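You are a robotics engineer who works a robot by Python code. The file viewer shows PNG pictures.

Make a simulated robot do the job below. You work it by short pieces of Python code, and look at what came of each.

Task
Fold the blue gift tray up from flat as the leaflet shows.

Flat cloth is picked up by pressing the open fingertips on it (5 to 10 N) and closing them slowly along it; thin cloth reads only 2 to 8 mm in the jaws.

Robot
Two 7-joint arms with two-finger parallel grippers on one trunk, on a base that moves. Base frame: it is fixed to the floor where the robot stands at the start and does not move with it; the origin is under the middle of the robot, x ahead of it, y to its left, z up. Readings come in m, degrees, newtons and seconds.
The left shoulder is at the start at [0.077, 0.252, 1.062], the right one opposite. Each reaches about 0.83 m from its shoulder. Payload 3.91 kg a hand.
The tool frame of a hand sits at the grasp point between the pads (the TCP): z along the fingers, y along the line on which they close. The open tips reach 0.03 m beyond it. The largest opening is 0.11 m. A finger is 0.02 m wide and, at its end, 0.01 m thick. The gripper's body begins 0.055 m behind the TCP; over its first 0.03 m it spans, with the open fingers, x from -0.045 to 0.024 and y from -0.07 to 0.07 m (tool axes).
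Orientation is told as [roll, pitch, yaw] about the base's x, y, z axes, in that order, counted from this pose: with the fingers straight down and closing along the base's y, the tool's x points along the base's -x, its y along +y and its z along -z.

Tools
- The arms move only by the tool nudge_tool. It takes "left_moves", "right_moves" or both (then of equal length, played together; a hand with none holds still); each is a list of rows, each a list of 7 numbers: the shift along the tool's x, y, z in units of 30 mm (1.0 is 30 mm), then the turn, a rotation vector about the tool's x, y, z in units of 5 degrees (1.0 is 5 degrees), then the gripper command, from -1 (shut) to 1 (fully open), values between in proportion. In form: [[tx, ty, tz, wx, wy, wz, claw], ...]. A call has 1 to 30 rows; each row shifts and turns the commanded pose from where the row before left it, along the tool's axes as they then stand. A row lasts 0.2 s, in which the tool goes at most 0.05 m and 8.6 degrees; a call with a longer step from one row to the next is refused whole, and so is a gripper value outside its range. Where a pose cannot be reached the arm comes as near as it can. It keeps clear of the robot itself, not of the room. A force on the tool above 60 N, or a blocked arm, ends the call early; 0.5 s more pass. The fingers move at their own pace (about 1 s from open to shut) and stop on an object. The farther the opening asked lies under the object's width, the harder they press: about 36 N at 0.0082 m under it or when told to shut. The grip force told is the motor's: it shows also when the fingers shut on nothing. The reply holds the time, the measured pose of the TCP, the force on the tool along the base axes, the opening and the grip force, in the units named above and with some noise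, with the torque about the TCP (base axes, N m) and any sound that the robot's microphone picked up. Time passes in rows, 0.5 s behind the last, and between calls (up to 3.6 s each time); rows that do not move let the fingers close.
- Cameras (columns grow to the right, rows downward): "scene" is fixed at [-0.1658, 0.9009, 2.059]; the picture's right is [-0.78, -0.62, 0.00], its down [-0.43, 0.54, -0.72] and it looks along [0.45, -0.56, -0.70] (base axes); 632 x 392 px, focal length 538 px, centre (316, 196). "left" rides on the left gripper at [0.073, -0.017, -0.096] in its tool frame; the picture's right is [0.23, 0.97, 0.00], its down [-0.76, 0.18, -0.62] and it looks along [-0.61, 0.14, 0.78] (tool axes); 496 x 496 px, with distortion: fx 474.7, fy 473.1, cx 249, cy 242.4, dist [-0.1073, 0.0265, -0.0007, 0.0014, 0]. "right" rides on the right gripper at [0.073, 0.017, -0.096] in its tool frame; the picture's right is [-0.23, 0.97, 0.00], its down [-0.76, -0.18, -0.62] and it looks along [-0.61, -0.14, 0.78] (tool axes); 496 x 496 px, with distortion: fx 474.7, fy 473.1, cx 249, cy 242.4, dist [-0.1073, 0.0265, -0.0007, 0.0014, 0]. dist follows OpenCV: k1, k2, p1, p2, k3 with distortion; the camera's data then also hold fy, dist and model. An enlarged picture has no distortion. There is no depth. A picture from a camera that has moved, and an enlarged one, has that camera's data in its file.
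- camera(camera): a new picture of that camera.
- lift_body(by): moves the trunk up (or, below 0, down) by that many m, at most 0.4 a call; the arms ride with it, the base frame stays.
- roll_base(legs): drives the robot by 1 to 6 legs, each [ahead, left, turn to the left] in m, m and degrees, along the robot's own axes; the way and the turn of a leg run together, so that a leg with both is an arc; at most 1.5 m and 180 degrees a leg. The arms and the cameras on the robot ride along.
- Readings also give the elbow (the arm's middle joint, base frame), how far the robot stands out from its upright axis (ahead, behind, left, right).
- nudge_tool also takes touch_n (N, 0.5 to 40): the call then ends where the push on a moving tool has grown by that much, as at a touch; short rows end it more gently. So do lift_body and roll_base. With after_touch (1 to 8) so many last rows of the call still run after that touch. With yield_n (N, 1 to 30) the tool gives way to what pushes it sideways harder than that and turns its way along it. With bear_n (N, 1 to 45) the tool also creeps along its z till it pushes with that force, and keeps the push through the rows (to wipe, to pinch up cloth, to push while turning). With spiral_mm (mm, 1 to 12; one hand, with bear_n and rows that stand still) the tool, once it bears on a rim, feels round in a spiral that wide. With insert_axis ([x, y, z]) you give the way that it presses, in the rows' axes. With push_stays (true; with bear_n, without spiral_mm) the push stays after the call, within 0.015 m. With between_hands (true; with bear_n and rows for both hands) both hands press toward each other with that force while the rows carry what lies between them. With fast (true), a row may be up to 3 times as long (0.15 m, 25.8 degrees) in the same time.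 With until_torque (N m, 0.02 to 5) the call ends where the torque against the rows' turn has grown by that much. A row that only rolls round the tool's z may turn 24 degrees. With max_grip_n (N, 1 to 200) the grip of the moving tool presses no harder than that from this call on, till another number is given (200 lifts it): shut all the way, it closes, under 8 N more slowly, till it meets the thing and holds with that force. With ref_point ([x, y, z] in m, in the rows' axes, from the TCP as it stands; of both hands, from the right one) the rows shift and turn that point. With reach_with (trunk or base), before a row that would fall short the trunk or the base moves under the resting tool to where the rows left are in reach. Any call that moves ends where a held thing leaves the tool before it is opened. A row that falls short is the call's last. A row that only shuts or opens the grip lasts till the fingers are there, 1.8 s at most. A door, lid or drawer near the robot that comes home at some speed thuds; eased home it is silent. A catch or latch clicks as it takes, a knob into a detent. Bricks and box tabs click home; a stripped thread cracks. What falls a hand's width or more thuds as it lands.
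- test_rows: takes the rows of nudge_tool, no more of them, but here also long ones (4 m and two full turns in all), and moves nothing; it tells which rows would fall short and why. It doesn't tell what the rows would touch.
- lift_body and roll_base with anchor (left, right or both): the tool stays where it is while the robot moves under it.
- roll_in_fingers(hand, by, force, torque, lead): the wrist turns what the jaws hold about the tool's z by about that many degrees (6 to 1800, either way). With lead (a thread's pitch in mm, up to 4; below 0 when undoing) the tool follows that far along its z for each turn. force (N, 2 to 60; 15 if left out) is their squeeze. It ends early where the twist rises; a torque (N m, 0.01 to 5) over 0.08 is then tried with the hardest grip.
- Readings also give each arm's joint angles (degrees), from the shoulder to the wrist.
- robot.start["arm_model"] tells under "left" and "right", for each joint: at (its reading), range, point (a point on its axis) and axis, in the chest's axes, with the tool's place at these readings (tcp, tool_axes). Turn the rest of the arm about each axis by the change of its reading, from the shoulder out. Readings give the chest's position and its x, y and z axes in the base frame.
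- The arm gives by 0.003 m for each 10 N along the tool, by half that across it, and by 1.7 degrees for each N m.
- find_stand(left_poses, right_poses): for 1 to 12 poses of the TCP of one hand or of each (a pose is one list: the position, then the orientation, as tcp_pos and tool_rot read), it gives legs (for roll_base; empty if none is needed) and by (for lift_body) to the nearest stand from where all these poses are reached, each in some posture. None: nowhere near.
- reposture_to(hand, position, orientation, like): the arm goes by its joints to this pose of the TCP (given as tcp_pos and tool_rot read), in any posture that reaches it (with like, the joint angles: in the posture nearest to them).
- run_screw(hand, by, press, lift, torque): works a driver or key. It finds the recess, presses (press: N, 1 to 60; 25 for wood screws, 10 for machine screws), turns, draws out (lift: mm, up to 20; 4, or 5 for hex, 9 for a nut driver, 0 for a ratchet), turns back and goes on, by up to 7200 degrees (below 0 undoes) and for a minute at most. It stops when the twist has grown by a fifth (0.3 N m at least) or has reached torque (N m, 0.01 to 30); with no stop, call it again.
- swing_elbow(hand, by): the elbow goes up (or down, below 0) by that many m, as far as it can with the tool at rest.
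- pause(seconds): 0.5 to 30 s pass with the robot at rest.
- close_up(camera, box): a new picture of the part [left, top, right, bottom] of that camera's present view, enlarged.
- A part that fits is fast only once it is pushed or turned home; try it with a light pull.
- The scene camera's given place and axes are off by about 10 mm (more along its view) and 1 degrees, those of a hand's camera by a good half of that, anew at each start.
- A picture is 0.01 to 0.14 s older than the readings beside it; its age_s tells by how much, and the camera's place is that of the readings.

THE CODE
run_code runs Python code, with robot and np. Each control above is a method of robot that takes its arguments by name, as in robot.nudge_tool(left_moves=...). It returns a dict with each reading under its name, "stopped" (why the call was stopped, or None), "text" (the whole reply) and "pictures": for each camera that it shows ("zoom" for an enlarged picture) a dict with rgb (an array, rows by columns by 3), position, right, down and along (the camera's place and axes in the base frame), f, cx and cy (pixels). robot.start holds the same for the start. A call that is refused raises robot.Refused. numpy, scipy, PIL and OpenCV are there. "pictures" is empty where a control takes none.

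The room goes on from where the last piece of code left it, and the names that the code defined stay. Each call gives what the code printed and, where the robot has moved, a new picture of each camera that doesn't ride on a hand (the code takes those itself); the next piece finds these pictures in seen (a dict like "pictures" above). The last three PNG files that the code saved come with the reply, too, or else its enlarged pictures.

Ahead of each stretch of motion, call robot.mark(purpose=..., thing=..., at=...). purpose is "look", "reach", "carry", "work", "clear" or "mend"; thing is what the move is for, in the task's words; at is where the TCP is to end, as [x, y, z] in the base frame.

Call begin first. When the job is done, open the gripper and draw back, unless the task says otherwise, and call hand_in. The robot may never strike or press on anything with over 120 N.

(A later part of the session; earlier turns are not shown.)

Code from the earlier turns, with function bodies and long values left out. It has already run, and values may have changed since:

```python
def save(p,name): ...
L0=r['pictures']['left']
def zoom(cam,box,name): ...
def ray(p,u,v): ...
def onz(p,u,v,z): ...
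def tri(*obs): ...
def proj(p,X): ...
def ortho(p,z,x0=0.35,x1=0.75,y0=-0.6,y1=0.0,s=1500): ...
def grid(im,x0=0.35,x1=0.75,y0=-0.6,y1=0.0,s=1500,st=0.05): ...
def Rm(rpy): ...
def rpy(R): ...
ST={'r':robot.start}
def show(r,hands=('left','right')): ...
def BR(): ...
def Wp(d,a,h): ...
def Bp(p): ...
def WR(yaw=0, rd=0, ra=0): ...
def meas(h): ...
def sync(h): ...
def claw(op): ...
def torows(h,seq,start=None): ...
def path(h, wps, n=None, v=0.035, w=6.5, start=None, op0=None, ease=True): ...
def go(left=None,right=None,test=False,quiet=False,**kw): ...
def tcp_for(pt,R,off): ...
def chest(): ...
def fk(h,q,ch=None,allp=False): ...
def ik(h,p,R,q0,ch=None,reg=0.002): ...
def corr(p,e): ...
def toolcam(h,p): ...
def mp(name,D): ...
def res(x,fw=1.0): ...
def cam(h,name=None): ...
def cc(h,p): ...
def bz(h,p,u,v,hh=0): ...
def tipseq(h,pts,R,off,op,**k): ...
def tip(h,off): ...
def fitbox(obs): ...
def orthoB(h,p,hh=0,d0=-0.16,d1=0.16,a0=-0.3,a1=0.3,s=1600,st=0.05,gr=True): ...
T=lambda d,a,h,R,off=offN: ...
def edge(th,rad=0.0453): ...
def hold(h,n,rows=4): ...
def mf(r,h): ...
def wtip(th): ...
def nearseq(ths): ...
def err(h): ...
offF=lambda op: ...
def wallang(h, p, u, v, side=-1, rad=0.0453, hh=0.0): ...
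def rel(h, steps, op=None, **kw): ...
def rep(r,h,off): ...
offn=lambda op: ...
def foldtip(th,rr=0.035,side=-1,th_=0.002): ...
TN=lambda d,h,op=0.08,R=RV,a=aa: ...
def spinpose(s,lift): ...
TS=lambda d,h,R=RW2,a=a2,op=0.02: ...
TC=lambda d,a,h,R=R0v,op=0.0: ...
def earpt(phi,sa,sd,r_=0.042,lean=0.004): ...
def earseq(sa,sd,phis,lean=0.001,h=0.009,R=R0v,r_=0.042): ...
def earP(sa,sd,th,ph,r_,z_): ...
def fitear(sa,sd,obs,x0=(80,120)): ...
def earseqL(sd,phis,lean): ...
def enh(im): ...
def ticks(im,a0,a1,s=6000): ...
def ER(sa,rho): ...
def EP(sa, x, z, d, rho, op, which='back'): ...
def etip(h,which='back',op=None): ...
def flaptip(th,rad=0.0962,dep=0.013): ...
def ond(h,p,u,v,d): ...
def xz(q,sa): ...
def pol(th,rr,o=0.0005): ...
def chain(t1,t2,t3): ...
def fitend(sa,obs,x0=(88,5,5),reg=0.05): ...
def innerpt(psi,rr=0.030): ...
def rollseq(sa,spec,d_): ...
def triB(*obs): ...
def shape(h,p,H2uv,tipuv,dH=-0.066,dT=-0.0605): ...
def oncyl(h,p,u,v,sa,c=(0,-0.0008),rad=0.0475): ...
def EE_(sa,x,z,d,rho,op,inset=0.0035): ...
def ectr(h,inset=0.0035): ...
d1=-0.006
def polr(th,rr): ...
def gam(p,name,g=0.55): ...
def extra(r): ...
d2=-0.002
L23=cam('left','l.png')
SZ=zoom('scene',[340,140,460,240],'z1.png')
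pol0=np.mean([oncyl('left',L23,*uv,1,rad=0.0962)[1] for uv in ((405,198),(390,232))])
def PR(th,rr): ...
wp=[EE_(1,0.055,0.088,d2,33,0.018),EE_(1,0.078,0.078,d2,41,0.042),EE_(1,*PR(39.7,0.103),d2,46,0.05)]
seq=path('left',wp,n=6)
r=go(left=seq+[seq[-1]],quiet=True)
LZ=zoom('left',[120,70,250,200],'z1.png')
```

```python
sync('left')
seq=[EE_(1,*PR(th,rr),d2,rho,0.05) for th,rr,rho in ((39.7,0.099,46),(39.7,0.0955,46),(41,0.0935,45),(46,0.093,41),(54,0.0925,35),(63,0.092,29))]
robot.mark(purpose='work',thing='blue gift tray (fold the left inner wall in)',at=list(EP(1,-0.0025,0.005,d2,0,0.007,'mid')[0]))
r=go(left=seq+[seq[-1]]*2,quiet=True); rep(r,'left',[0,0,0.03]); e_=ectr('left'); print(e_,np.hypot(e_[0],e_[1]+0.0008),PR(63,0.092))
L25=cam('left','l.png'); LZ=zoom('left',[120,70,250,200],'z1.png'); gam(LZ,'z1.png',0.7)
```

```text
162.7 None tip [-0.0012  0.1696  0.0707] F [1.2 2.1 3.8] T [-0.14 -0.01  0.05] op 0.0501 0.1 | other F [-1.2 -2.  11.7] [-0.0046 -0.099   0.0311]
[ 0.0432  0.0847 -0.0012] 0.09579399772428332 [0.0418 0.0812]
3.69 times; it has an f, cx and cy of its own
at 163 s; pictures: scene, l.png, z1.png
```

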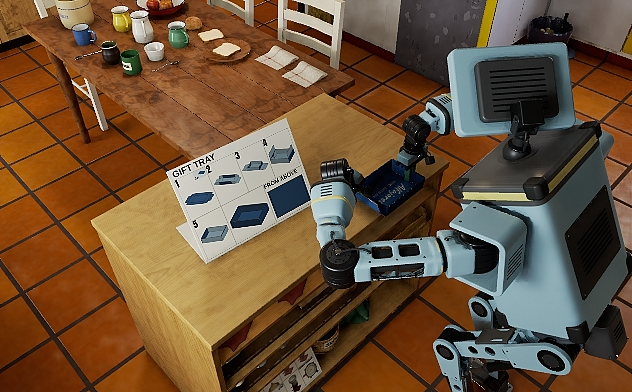

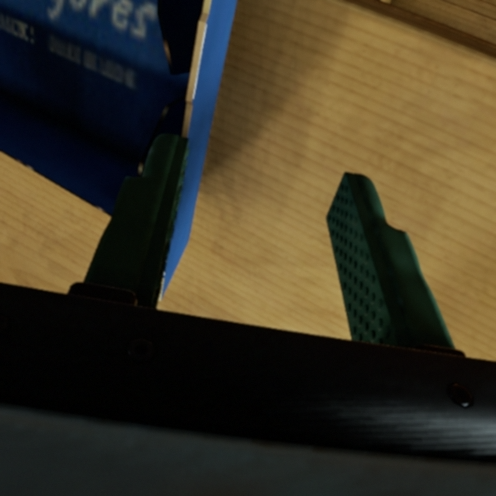

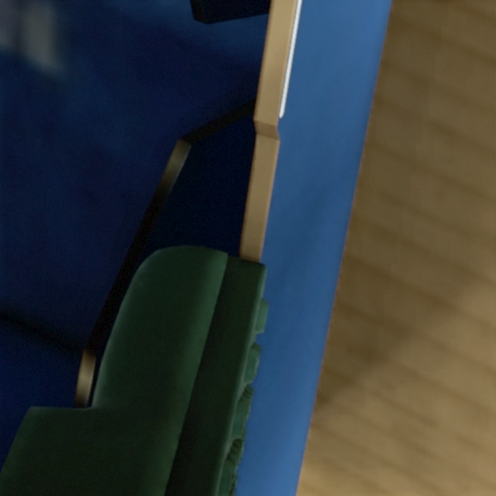

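```python
seq=[EE_(1,*PR(th,rr),d2,rho,0.05) for th,rr,rho in ((69,0.0915,32),(76,0.0905,33),(83,0.0895,31))]
r=go(left=seq+[seq[-1]]*2,quiet=True); rep(r,'left',[0,0,0.03]); e_=ectr('left'); print(e_,np.hypot(e_[0],e_[1]+0.0008),PR(83,0.0895))
L26=cam('left','l.png'); LZ=zoom('left',[120,70,250,200],'z1.png'); gam(LZ,'z1.png',0.7)
```

```text
163.7 None tip [-0.0023  0.1369  0.0781] F [1.7 0.1 3.7] T [-0.13  0.04  0.02] op 0.0502 1.1 | other F [-1.1 -1.7 11.7] [-0.0046 -0.099   0.0311]
[ 0.011   0.0931 -0.0023] 0.0945421070211575 [0.0109 0.088 ]
3.69 times; it has an f, cx and cy of its own
at 164 s; pictures: scene, l.png, z1.png
```

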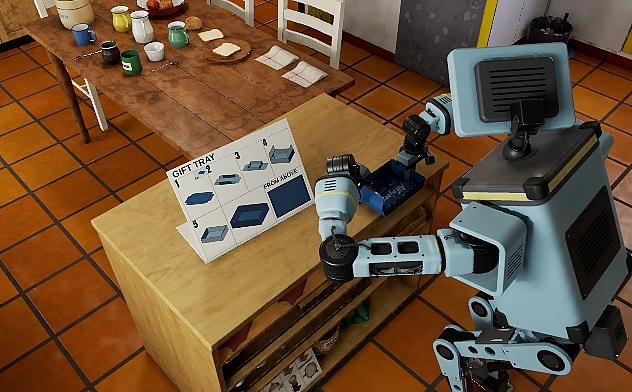

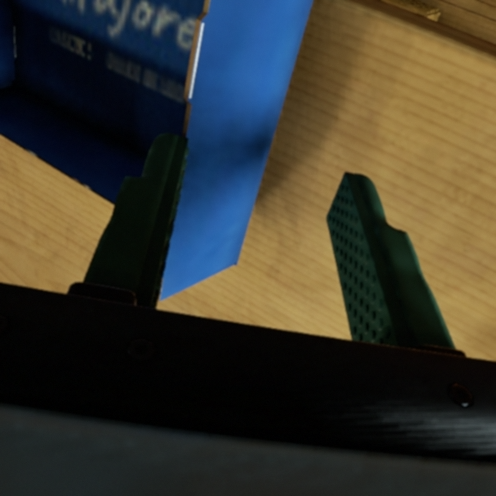

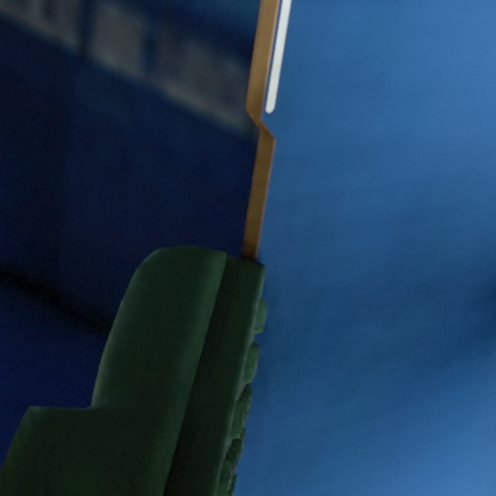

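```python
seq=[EE_(1,*PR(th,rr),d2,rho,0.05) for th,rr,rho in ((89,0.088,29),(95,0.0865,25))]
r=go(left=seq+[seq[-1]]*2,quiet=True); rep(r,'left',[0,0,0.03]); e_=ectr('left'); print(e_,np.hypot(e_[0],e_[1]+0.0008),PR(95,0.0865))
L27=cam('left','l.png'); LZ=zoom('left',[120,70,250,200],'z1.png'); gam(LZ,'z1.png',0.7)
```

```text
164.7 None tip [-0.0021  0.1187  0.0766] F [0.3 0.2 2. ] T [-0.08  0.04 -0.03] op 0.0502 0.4 | other F [-0.6 -1.4 11.7] [-0.0045 -0.099   0.0311]
[-0.0087  0.0889 -0.0022] 0.0901209187702833 [-0.0075  0.0854]
3.69 times; it has an f, cx and cy of its own
at 165 s; pictures: scene, l.png, z1.png
```

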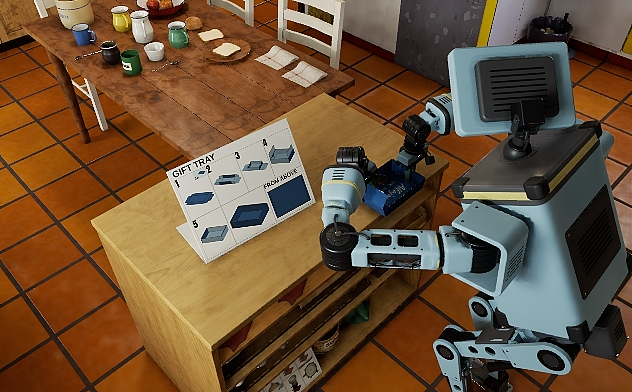

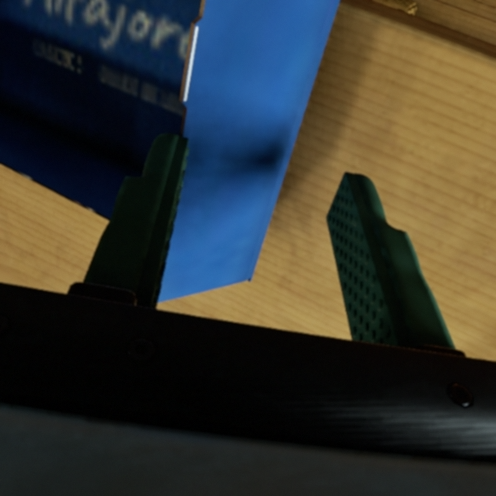

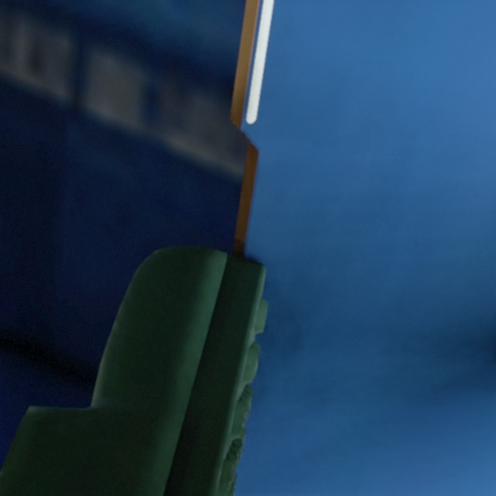

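```python
sync('left')
def rot2(q,deg):
    a_=np.radians(deg); c0_=np.array([0,-0.0008]); q=np.array(q)-c0_
    return c0_+np.array([np.cos(a_)*q[0]-np.sin(a_)*q[1],np.sin(a_)*q[0]+np.cos(a_)*q[1]])
seq=[EE_(1,*rot2(innerpt(56,0.0448),76-90),d2,22,0.05,inset=0.0018),EE_(1,*rot2(innerpt(65,0.0448),81-90),d2,19,0.05,inset=0.0018),EE_(1,*rot2(innerpt(76,0.0448),84-90),d2,16,0.05,inset=0.0018),
     EP(1,*rot2(innerpt(87,0.0425),85-90),d2,14,0.05,'in')]
for s_ in seq: print(Bp(s_[0]+s_[1]@np.array([0,-0.025,0.03])),Bp(s_[0]+s_[1]@np.array([0,0.025,0.03])))
go(left=seq,test=True)
r=go(left=seq+[seq[-1]]*2,quiet=True); rep(r,'left',[0,0,0.03]); print(etip('left','in'),etip('left','out'))
L28=cam('left','l.png'); LZ=zoom('left',[120,70,250,200],'z1.png'); gam(LZ,'z1.png',0.7); SZ=zoom('scene',[350,170,410,225],'z2.png'); gam(SZ,'z2.png',0.7)
```

```text
[-0.002   0.0839  0.0828] [-0.002   0.1303  0.0641]
[-0.002   0.0719  0.0753] [-0.002   0.1191  0.0591]
[-0.002   0.0637  0.0658] [-0.002   0.1117  0.052 ]
[-0.002   0.0605  0.0566] [-0.002   0.109   0.0445]
every row is in reach
165.9 None tip [-0.0007  0.0856  0.0489] F [-0.2 -0.3  1.2] T [-0.03  0.01  0.03] op 0.0501 0.1 | other F [-0.6 -1.4 11. ] [-0.0045 -0.099   0.0311]
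[-0.0402  0.055  -0.0007] [ 0.0084  0.0428 -0.0008]
3.69 times; it has an f, cx and cy of its own
7.13 times; it has an f, cx and cy of its own
at 166 s; pictures: scene, l.png, z1.png, z2.png
```

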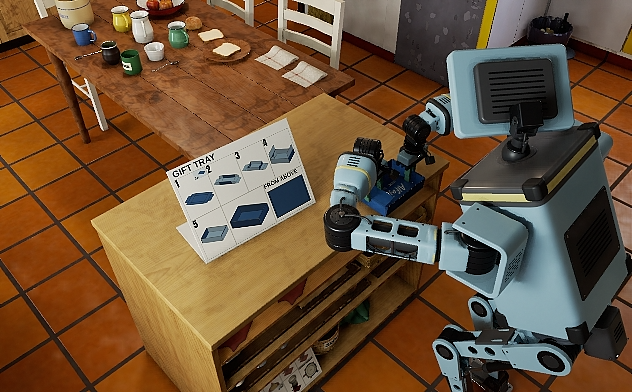

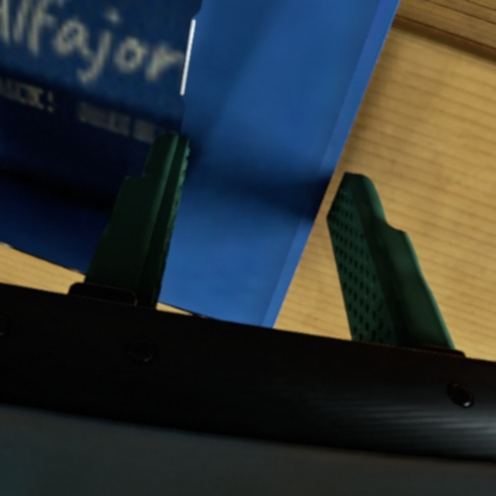

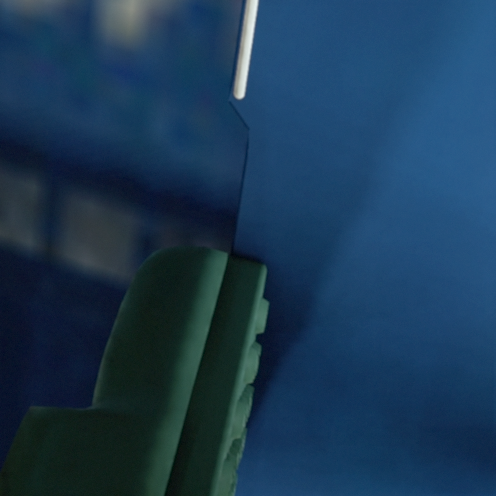

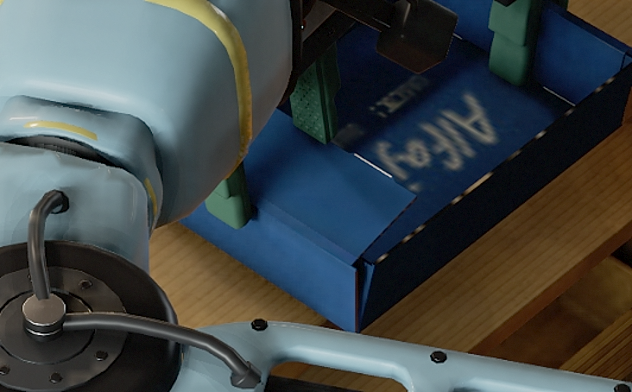

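```python
print(oncyl('left',L28,330,183,1),oncyl('left',L28,275,326,1),oncyl('left',L28,397,5,1))
sync('left')
specC=[(-0.0395,0.0505,13,0.0465),(-0.036,0.046,11,0.0415),(-0.0338,0.040,8,0.038),(-0.0315,0.033,5,0.0345)]
seq=[EP(1,x_,z_,d2,rho,op_,'in') for x_,z_,rho,op_ in specC]
r=go(left=seq+[seq[-1]]*2,quiet=True); rep(r,'left',[0,0,0.03]); print(etip('left','in'),etip('left','out')); extra(r)
L29=cam('left','l.png'); SZ=zoom('scene',[350,170,410,225],'z2.png'); gam(SZ,'z2.png',0.7)
```

```text
(array([0.0056, 0.0464]), 83.2, -0.0063) (array([0.0064, 0.0463]), 82.3, 0.0643) (array([0.005 , 0.0464]), 83.9, -0.0622)
167.2 None tip [-0.0034  0.088   0.03  ] F [-0.4 -0.1  0.8] T [-0.06  0.03 -0.03] op 0.0347 0.7 | other F [-0.9 -0.9 11.2] [-0.0045 -0.099   0.0311]
[-0.0308  0.0315 -0.0034] [ 0.0038  0.0285 -0.0034]
[]
7.13 times; it has an f, cx and cy of its own
at 167 s; pictures: scene, l.png, z2.png
```

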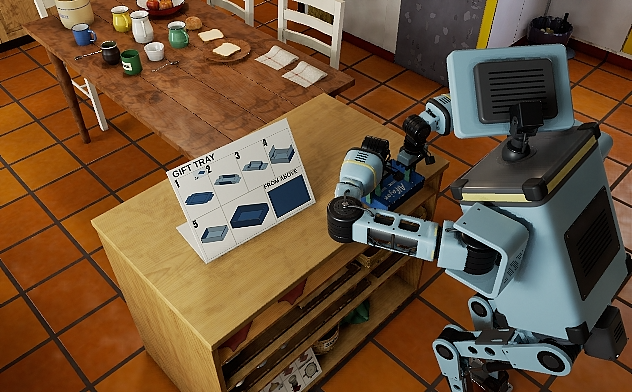

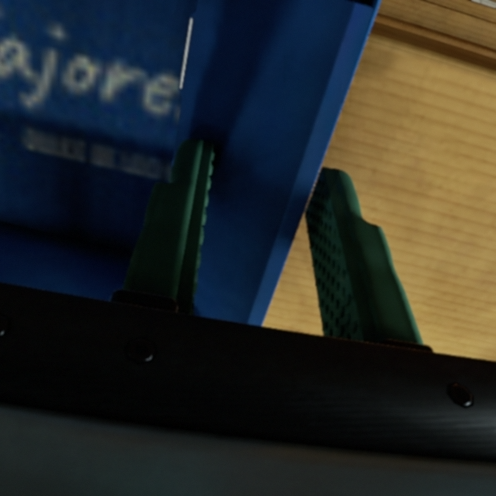

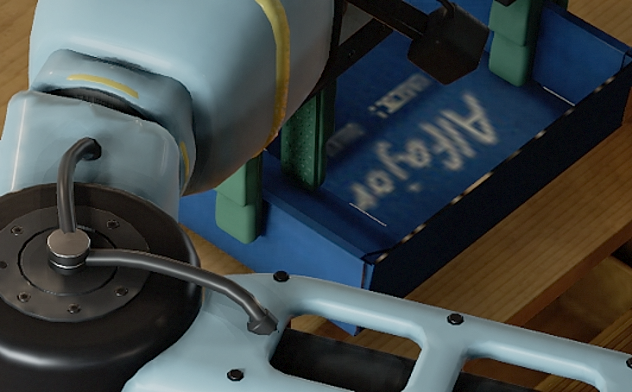

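```python
sync('left')
specC=[(-0.0282,0.026,3,0.031),(-0.024,0.0205,1,0.0268),(-0.0195,0.0165,0,0.022),(-0.0153,0.0138,0,0.0175)]
seq=[EP(1,x_,z_,d2,rho,op_,'in') for x_,z_,rho,op_ in specC]
go(left=seq,test=True)
r=go(left=seq,quiet=True); rep(r,'left',[0,0,0.03]); print(etip('left','in'),etip('left','out')); extra(r)
zc=0.0138
seq=[EP(1,xc,zc,d2,0,0.0,'mid') for xc in (-0.0052,-0.0038,-0.003)]
r=go(left=seq+[seq[-1]]*4,quiet=True,max_grip_n=24); rep(r,'left',[0,0,0.03]); print(etip('left','in'),etip('left','out')); extra(r)
L30=cam('left','l.png'); LZ=zoom('left',[210,0,370,160],'z1.png'); gam(LZ,'z1.png',0.6); SZ=zoom('scene',[350,170,410,225],'z2.png'); gam(SZ,'z2.png',0.7)
```

```text
every row is in reach
168.3 None tip [-0.0012  0.0949  0.015 ] F [-0.6 -2.8  1.2] T [-0.08 -0.    0.01] op 0.0183 0.8 | other F [ 0.1 -0.3 10.8] [-0.007  -0.0997  0.031 ]
[-0.0157  0.015  -0.0012] [ 0.0026  0.015  -0.0012]
[]
169.8 None tip [-0.0024  0.0985  0.0169] F [ 1.4 -0.5  3.9] T [-0.05  0.08  0.01] op 0.0057 21.9 | other F [-0.8 -0.8 11.1] [-0.0071 -0.0994  0.031 ]
[-0.0058  0.0169 -0.0024] [-0.0001  0.0169 -0.0024]
[]
2.95 times; it has an f, cx and cy of its own
7.13 times; it has an f, cx and cy of its own
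at 170 s; pictures: scene, l.png, z1.png, z2.png
```

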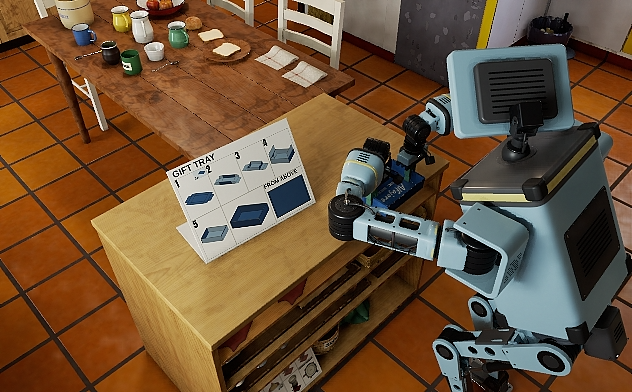

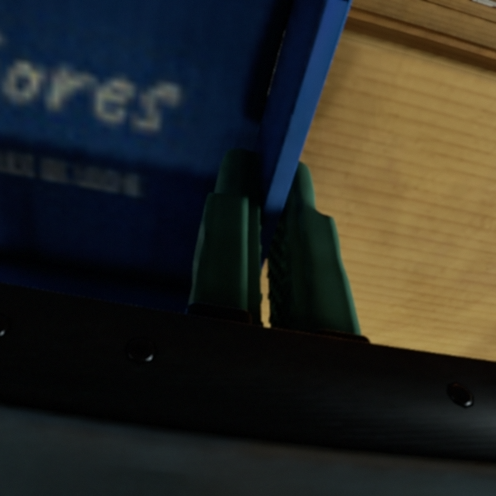

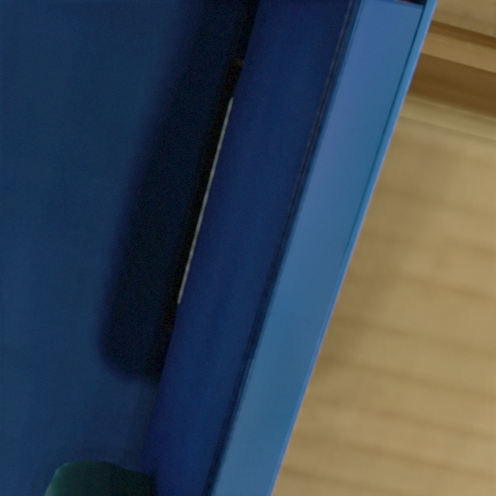

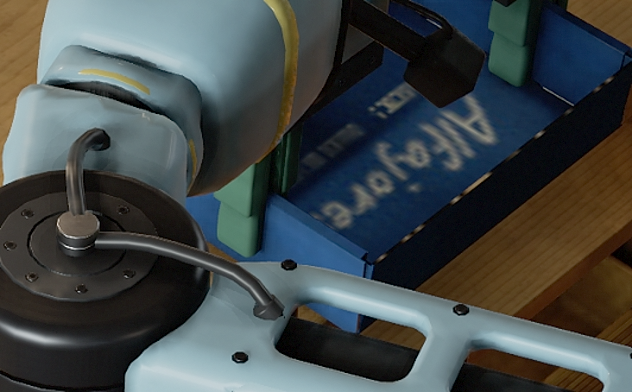

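```python
seq=[EP(1,-0.003,z_,d2,0,0.0,'mid') for z_ in (0.011,0.008,0.0055,0.003,0.001)]
r=go(left=seq+[seq[-1]]*3,quiet=True,max_grip_n=12); rep(r,'left',[0,0,0.03]); print(etip('left','in'),etip('left','out')); extra(r)
L31=cam('left','l.png'); LZ=zoom('left',[210,0,370,160],'z1.png'); gam(LZ,'z1.png',0.6); SZ=zoom('scene',[350,150,440,225],'z2.png'); gam(SZ,'z2.png',0.7)
```

```text
171.5 None tip [0.0001 0.0982 0.0097] F [-0.9  0.  14.9] T [-0.02 -0.    0.03] op 0.0066 13.0 | other F [ 0.9 -0.2 10.4] [-0.0071 -0.0995  0.031 ]
['heard: click, click']
[-0.0066  0.0097  0.0001] [-0.      0.0097  0.0001]
['heard: click, click']
2.95 times; it has an f, cx and cy of its own
5.23 times; it has an f, cx and cy of its own
at 172 s; pictures: scene, l.png, z1.png, z2.png
```

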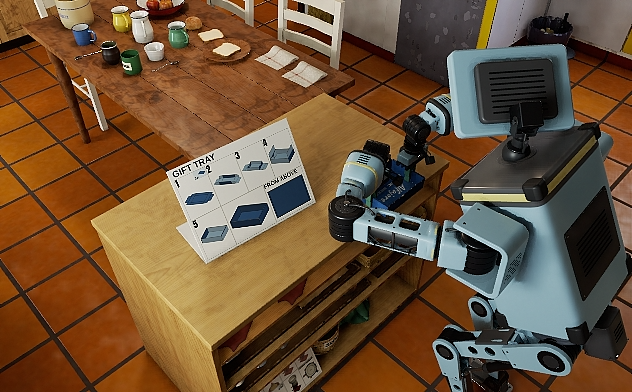

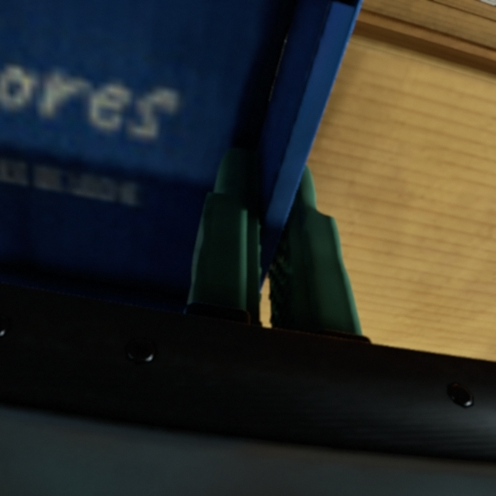

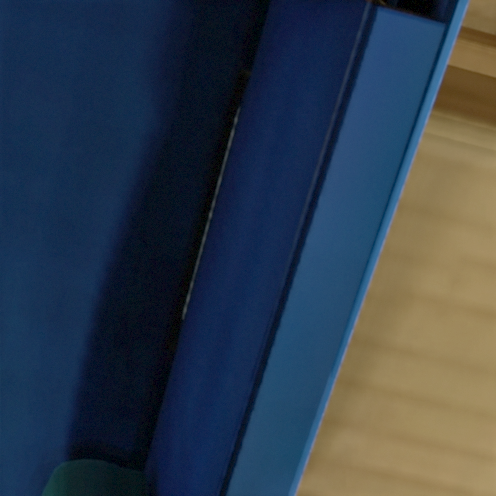

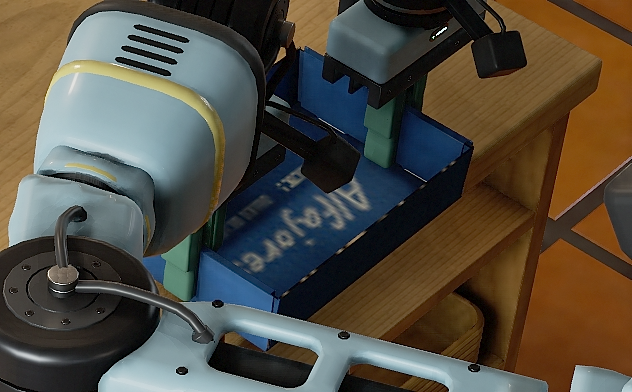

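```python
seq=[EP(1,-0.0033,0.007,d2,0,0.03,'mid'),EP(1,-0.0033,0.010,d2,0,0.03,'mid'),EP(1,-0.0033,0.014,d2,0,0.03,'mid')]
seq+=[EP(1,-0.0033,z_,d2,0,0.03,'mid') for z_ in (0.03,0.055)]+[EP(1,0.004,0.08,-0.006,2,0.036,'mid'),EP(1,0.02,0.10,-0.014,5,0.046,'mid')]
robot.mark(purpose='clear',thing='blue gift tray (let go of the left end)',at=list(seq[-1][0]))
r=go(left=seq,quiet=True,max_grip_n=200); rep(r,'left',[0,0,0.03]); extra(r)
L32=cam('left','l.png'); SZ=zoom('scene',[350,150,440,225],'z2.png'); gam(SZ,'z2.png',0.7)
```

```text
173.5 None tip [-0.0122  0.1202  0.0992] F [-0.   0.2 -0.4] T [-0.01  0.01  0.  ] op 0.0461 0.1 | other F [-1.7 -0.3 11.2] [-0.0071 -0.0994  0.031 ]
[]
5.23 times; it has an f, cx and cy of its own
at 174 s; pictures: scene, l.png, z2.png
```

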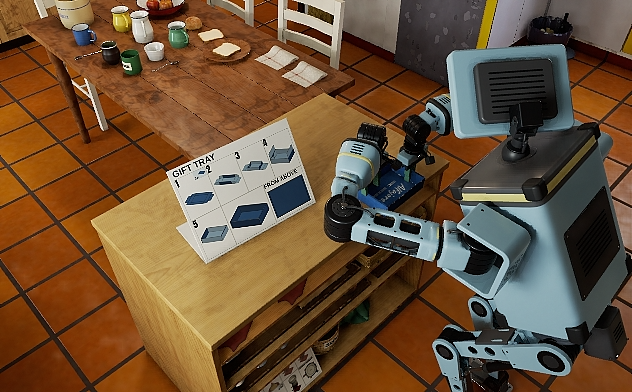

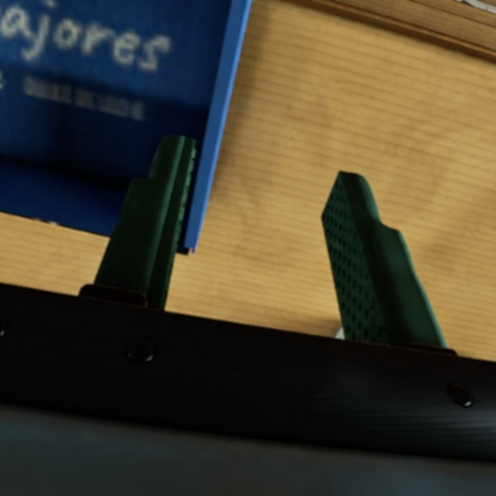

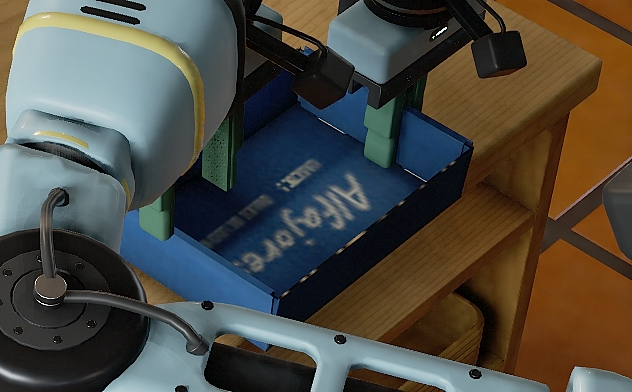

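```python
print(BR().T@err('right'))
seqR=[EP(-1,-0.0022,0.0,d1,0,0.0,'mid'),EP(-1,-0.0022,0.003,d1,0,0.0,'mid')]
seqR+=[EP(-1,-0.0022,z_,d1+s_,0,0.0,'mid') for s_,z_ in ((0.005,0.004),(0.015,0.004),(0.028,0.004),(0.041,0.004),(0.051,0.0035),(0.055,0.002),(0.055,0.0008))]
sync('left')
seqL=path('left',[TC(-0.045,0.24,0.19,WR(0,rd=-18),0.11)],n=len(seqR))
go(left=seqL,right=seqR,test=True)
robot.mark(purpose='carry',thing='blue gift tray (back from the table edge)',at=list(seqR[-1][0]))
r=go(left=seqL,right=seqR,quiet=True); rep(r,'right',[0,0,0.03]); extra(r)
L33=cam('left','l.png'); SZ=zoom('scene',[340,130,450,225],'z2.png'); gam(SZ,'z2.png',0.7)
```

```text
[-0.0011 -0.0001  0.005 ]
every row is in reach
175.7 None tip [ 0.0487 -0.0987  0.001 ] F [-0.1 -0.3  1.2] T [ 0.06 -0.11  0.  ] op 0.0064 11.3 | other F [-0.2 -0.1  0.5] [-0.0454  0.2517  0.2195]
[]
4.13 times; it has an f, cx and cy of its own
at 176 s; pictures: scene, l.png, z2.png
```

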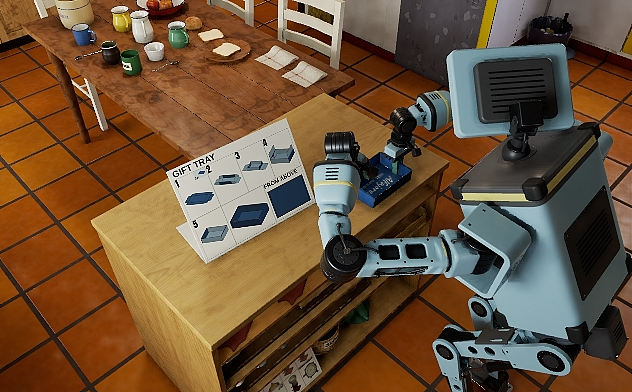

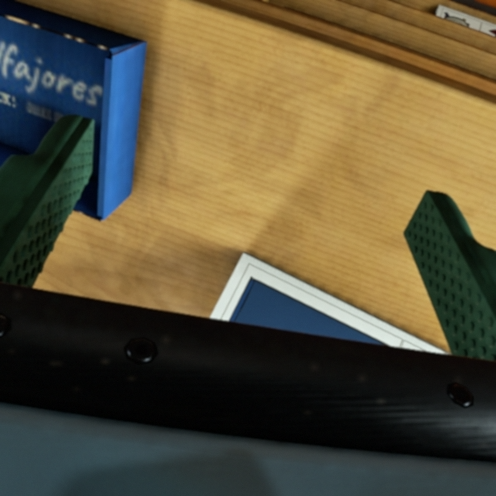

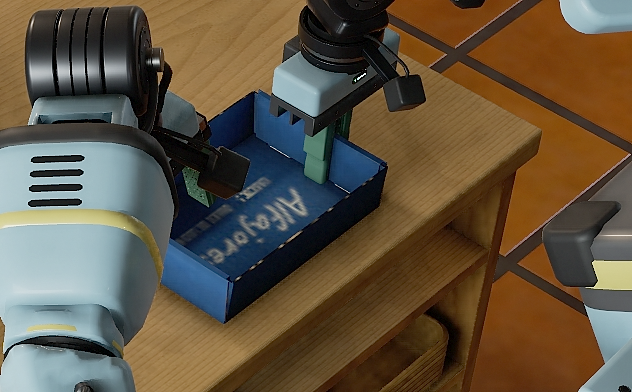

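```python
dd_=d1+0.055
seq=[EP(-1,-0.0025,0.002,dd_,0,0.03,'mid'),EP(-1,-0.0025,0.004,dd_,0,0.03,'mid'),EP(-1,-0.0025,0.010,dd_,0,0.03,'mid')]
seq+=path('right',[EP(-1,-0.0025,0.065,dd_,0,0.034,'mid'),TC(-0.035,-0.13,0.20,WR(0,rd=10),0.11)],start=seq[-1][:2],op0=0.03,n=9)
go(right=seq,test=True)
robot.mark(purpose='clear',thing='blue gift tray (let go of the right end)',at=list(seq[-1][0]))
r=go(right=seq,quiet=True,max_grip_n=200); rep(r,'right',[0,0,0.03]); extra(r)
r=robot.pause(seconds=3); ST['r']=r; extra(r)
R52=cam('right','r.png'); SZ=zoom('scene',[345,140,430,215],'z2.png'); gam(SZ,'z2.png',0.7); LZ=zoom('left',[0,0,230,230],'z1.png'); gam(LZ,'z1.png',0.7)
```

```text
every row is in reach
179.2 None tip [-0.0352 -0.1312  0.2007] F [-0.5  0.1  0.3] T [ 0.01 -0.01 -0.01] op 0.1102 0.1 | other F [-0.7 -0.2  0.2] [-0.0453  0.2515  0.2195]
[]
[]
5.23 times; it has an f, cx and cy of its own
2.02 times; it has an f, cx and cy of its own
at 182 s; pictures: scene, r.png, z2.png, z1.png
```

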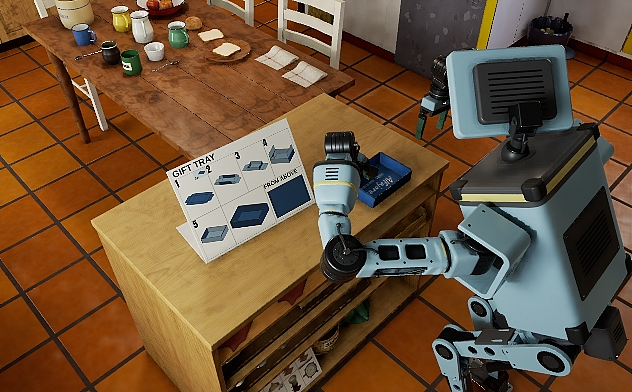

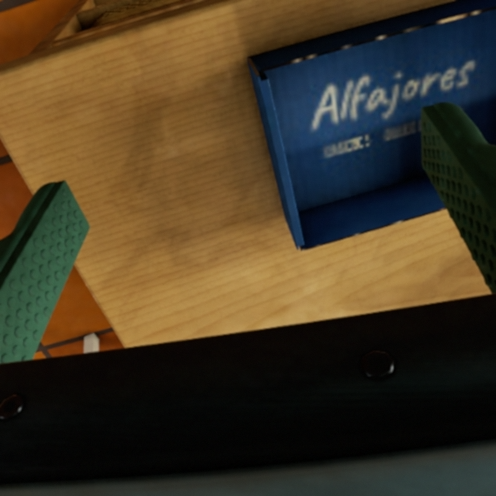

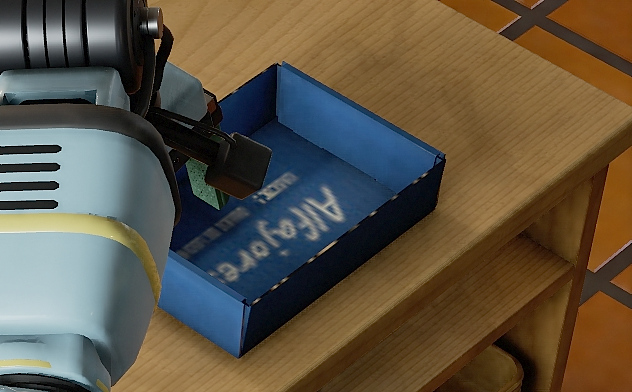

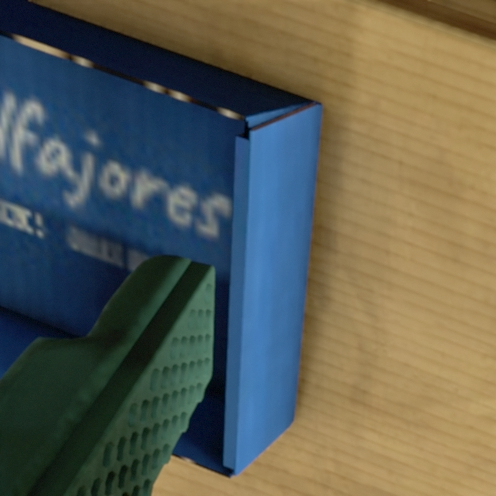

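```python
RZ=zoom('right',[235,0,496,260],'z1.png'); gam(RZ,'z1.png',0.6)
SZ=zoom('scene',[372,148,416,192],'z2.png'); gam(SZ,'z2.png',0.6)
SL=zoom('scene',[160,110,320,270],'z3.png')
# top and bottom corners
print('near-left top',bz('left',LZ,248,126,0.0462),'bottom',bz('left',LZ,321,104,-0.001))
print('far-left top',bz('left',LZ,232,475,0.0462),'bottom',bz('left',LZ,294,421,-0.001))
print('near-right top',bz('right',R52,262,77,0.0462),'bottom',bz('right',R52,249,58,-0.001),'far-right top',bz('right',R52,298,249,0.0462))
print('leaflet corner',bz('left',L33,245,253,0.0),'at start',bz('left',L0,105,193,0.0))
```

```text
1.81 times; it has an f, cx and cy of its own
8.91 times; it has an f, cx and cy of its own
2.45 times; it has an f, cx and cy of its own
near-left top [-0.0138  0.1002  0.0462] bottom [-0.0119  0.1009 -0.001 ]
far-left top [0.1262 0.1007 0.0462] bottom [ 0.1249  0.1021 -0.001 ]
near-right top [-0.0095 -0.1007  0.0462] bottom [-0.009  -0.1013 -0.001 ] far-right top [ 0.1281 -0.1019  0.0462]
leaflet corner [0.1392 0.2175 0.    ] at start [0.1404 0.2178 0.    ]
at 182 s; pictures: z1.png, z2.png, z3.png
```

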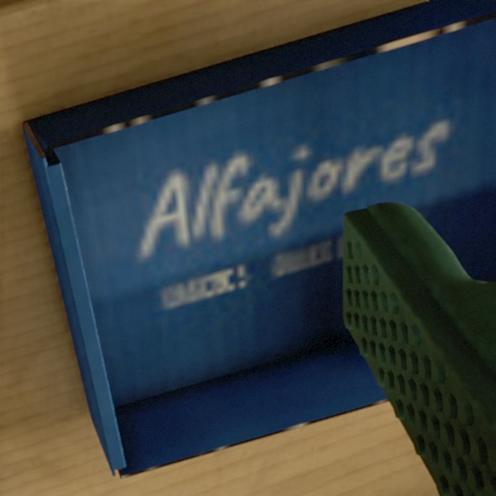

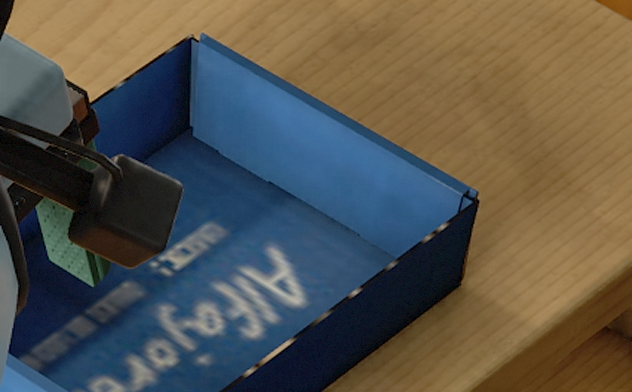

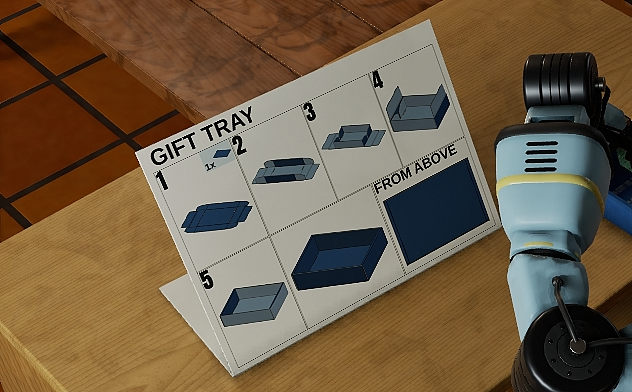

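Request:
hand_in()

```text
Handed in.
```

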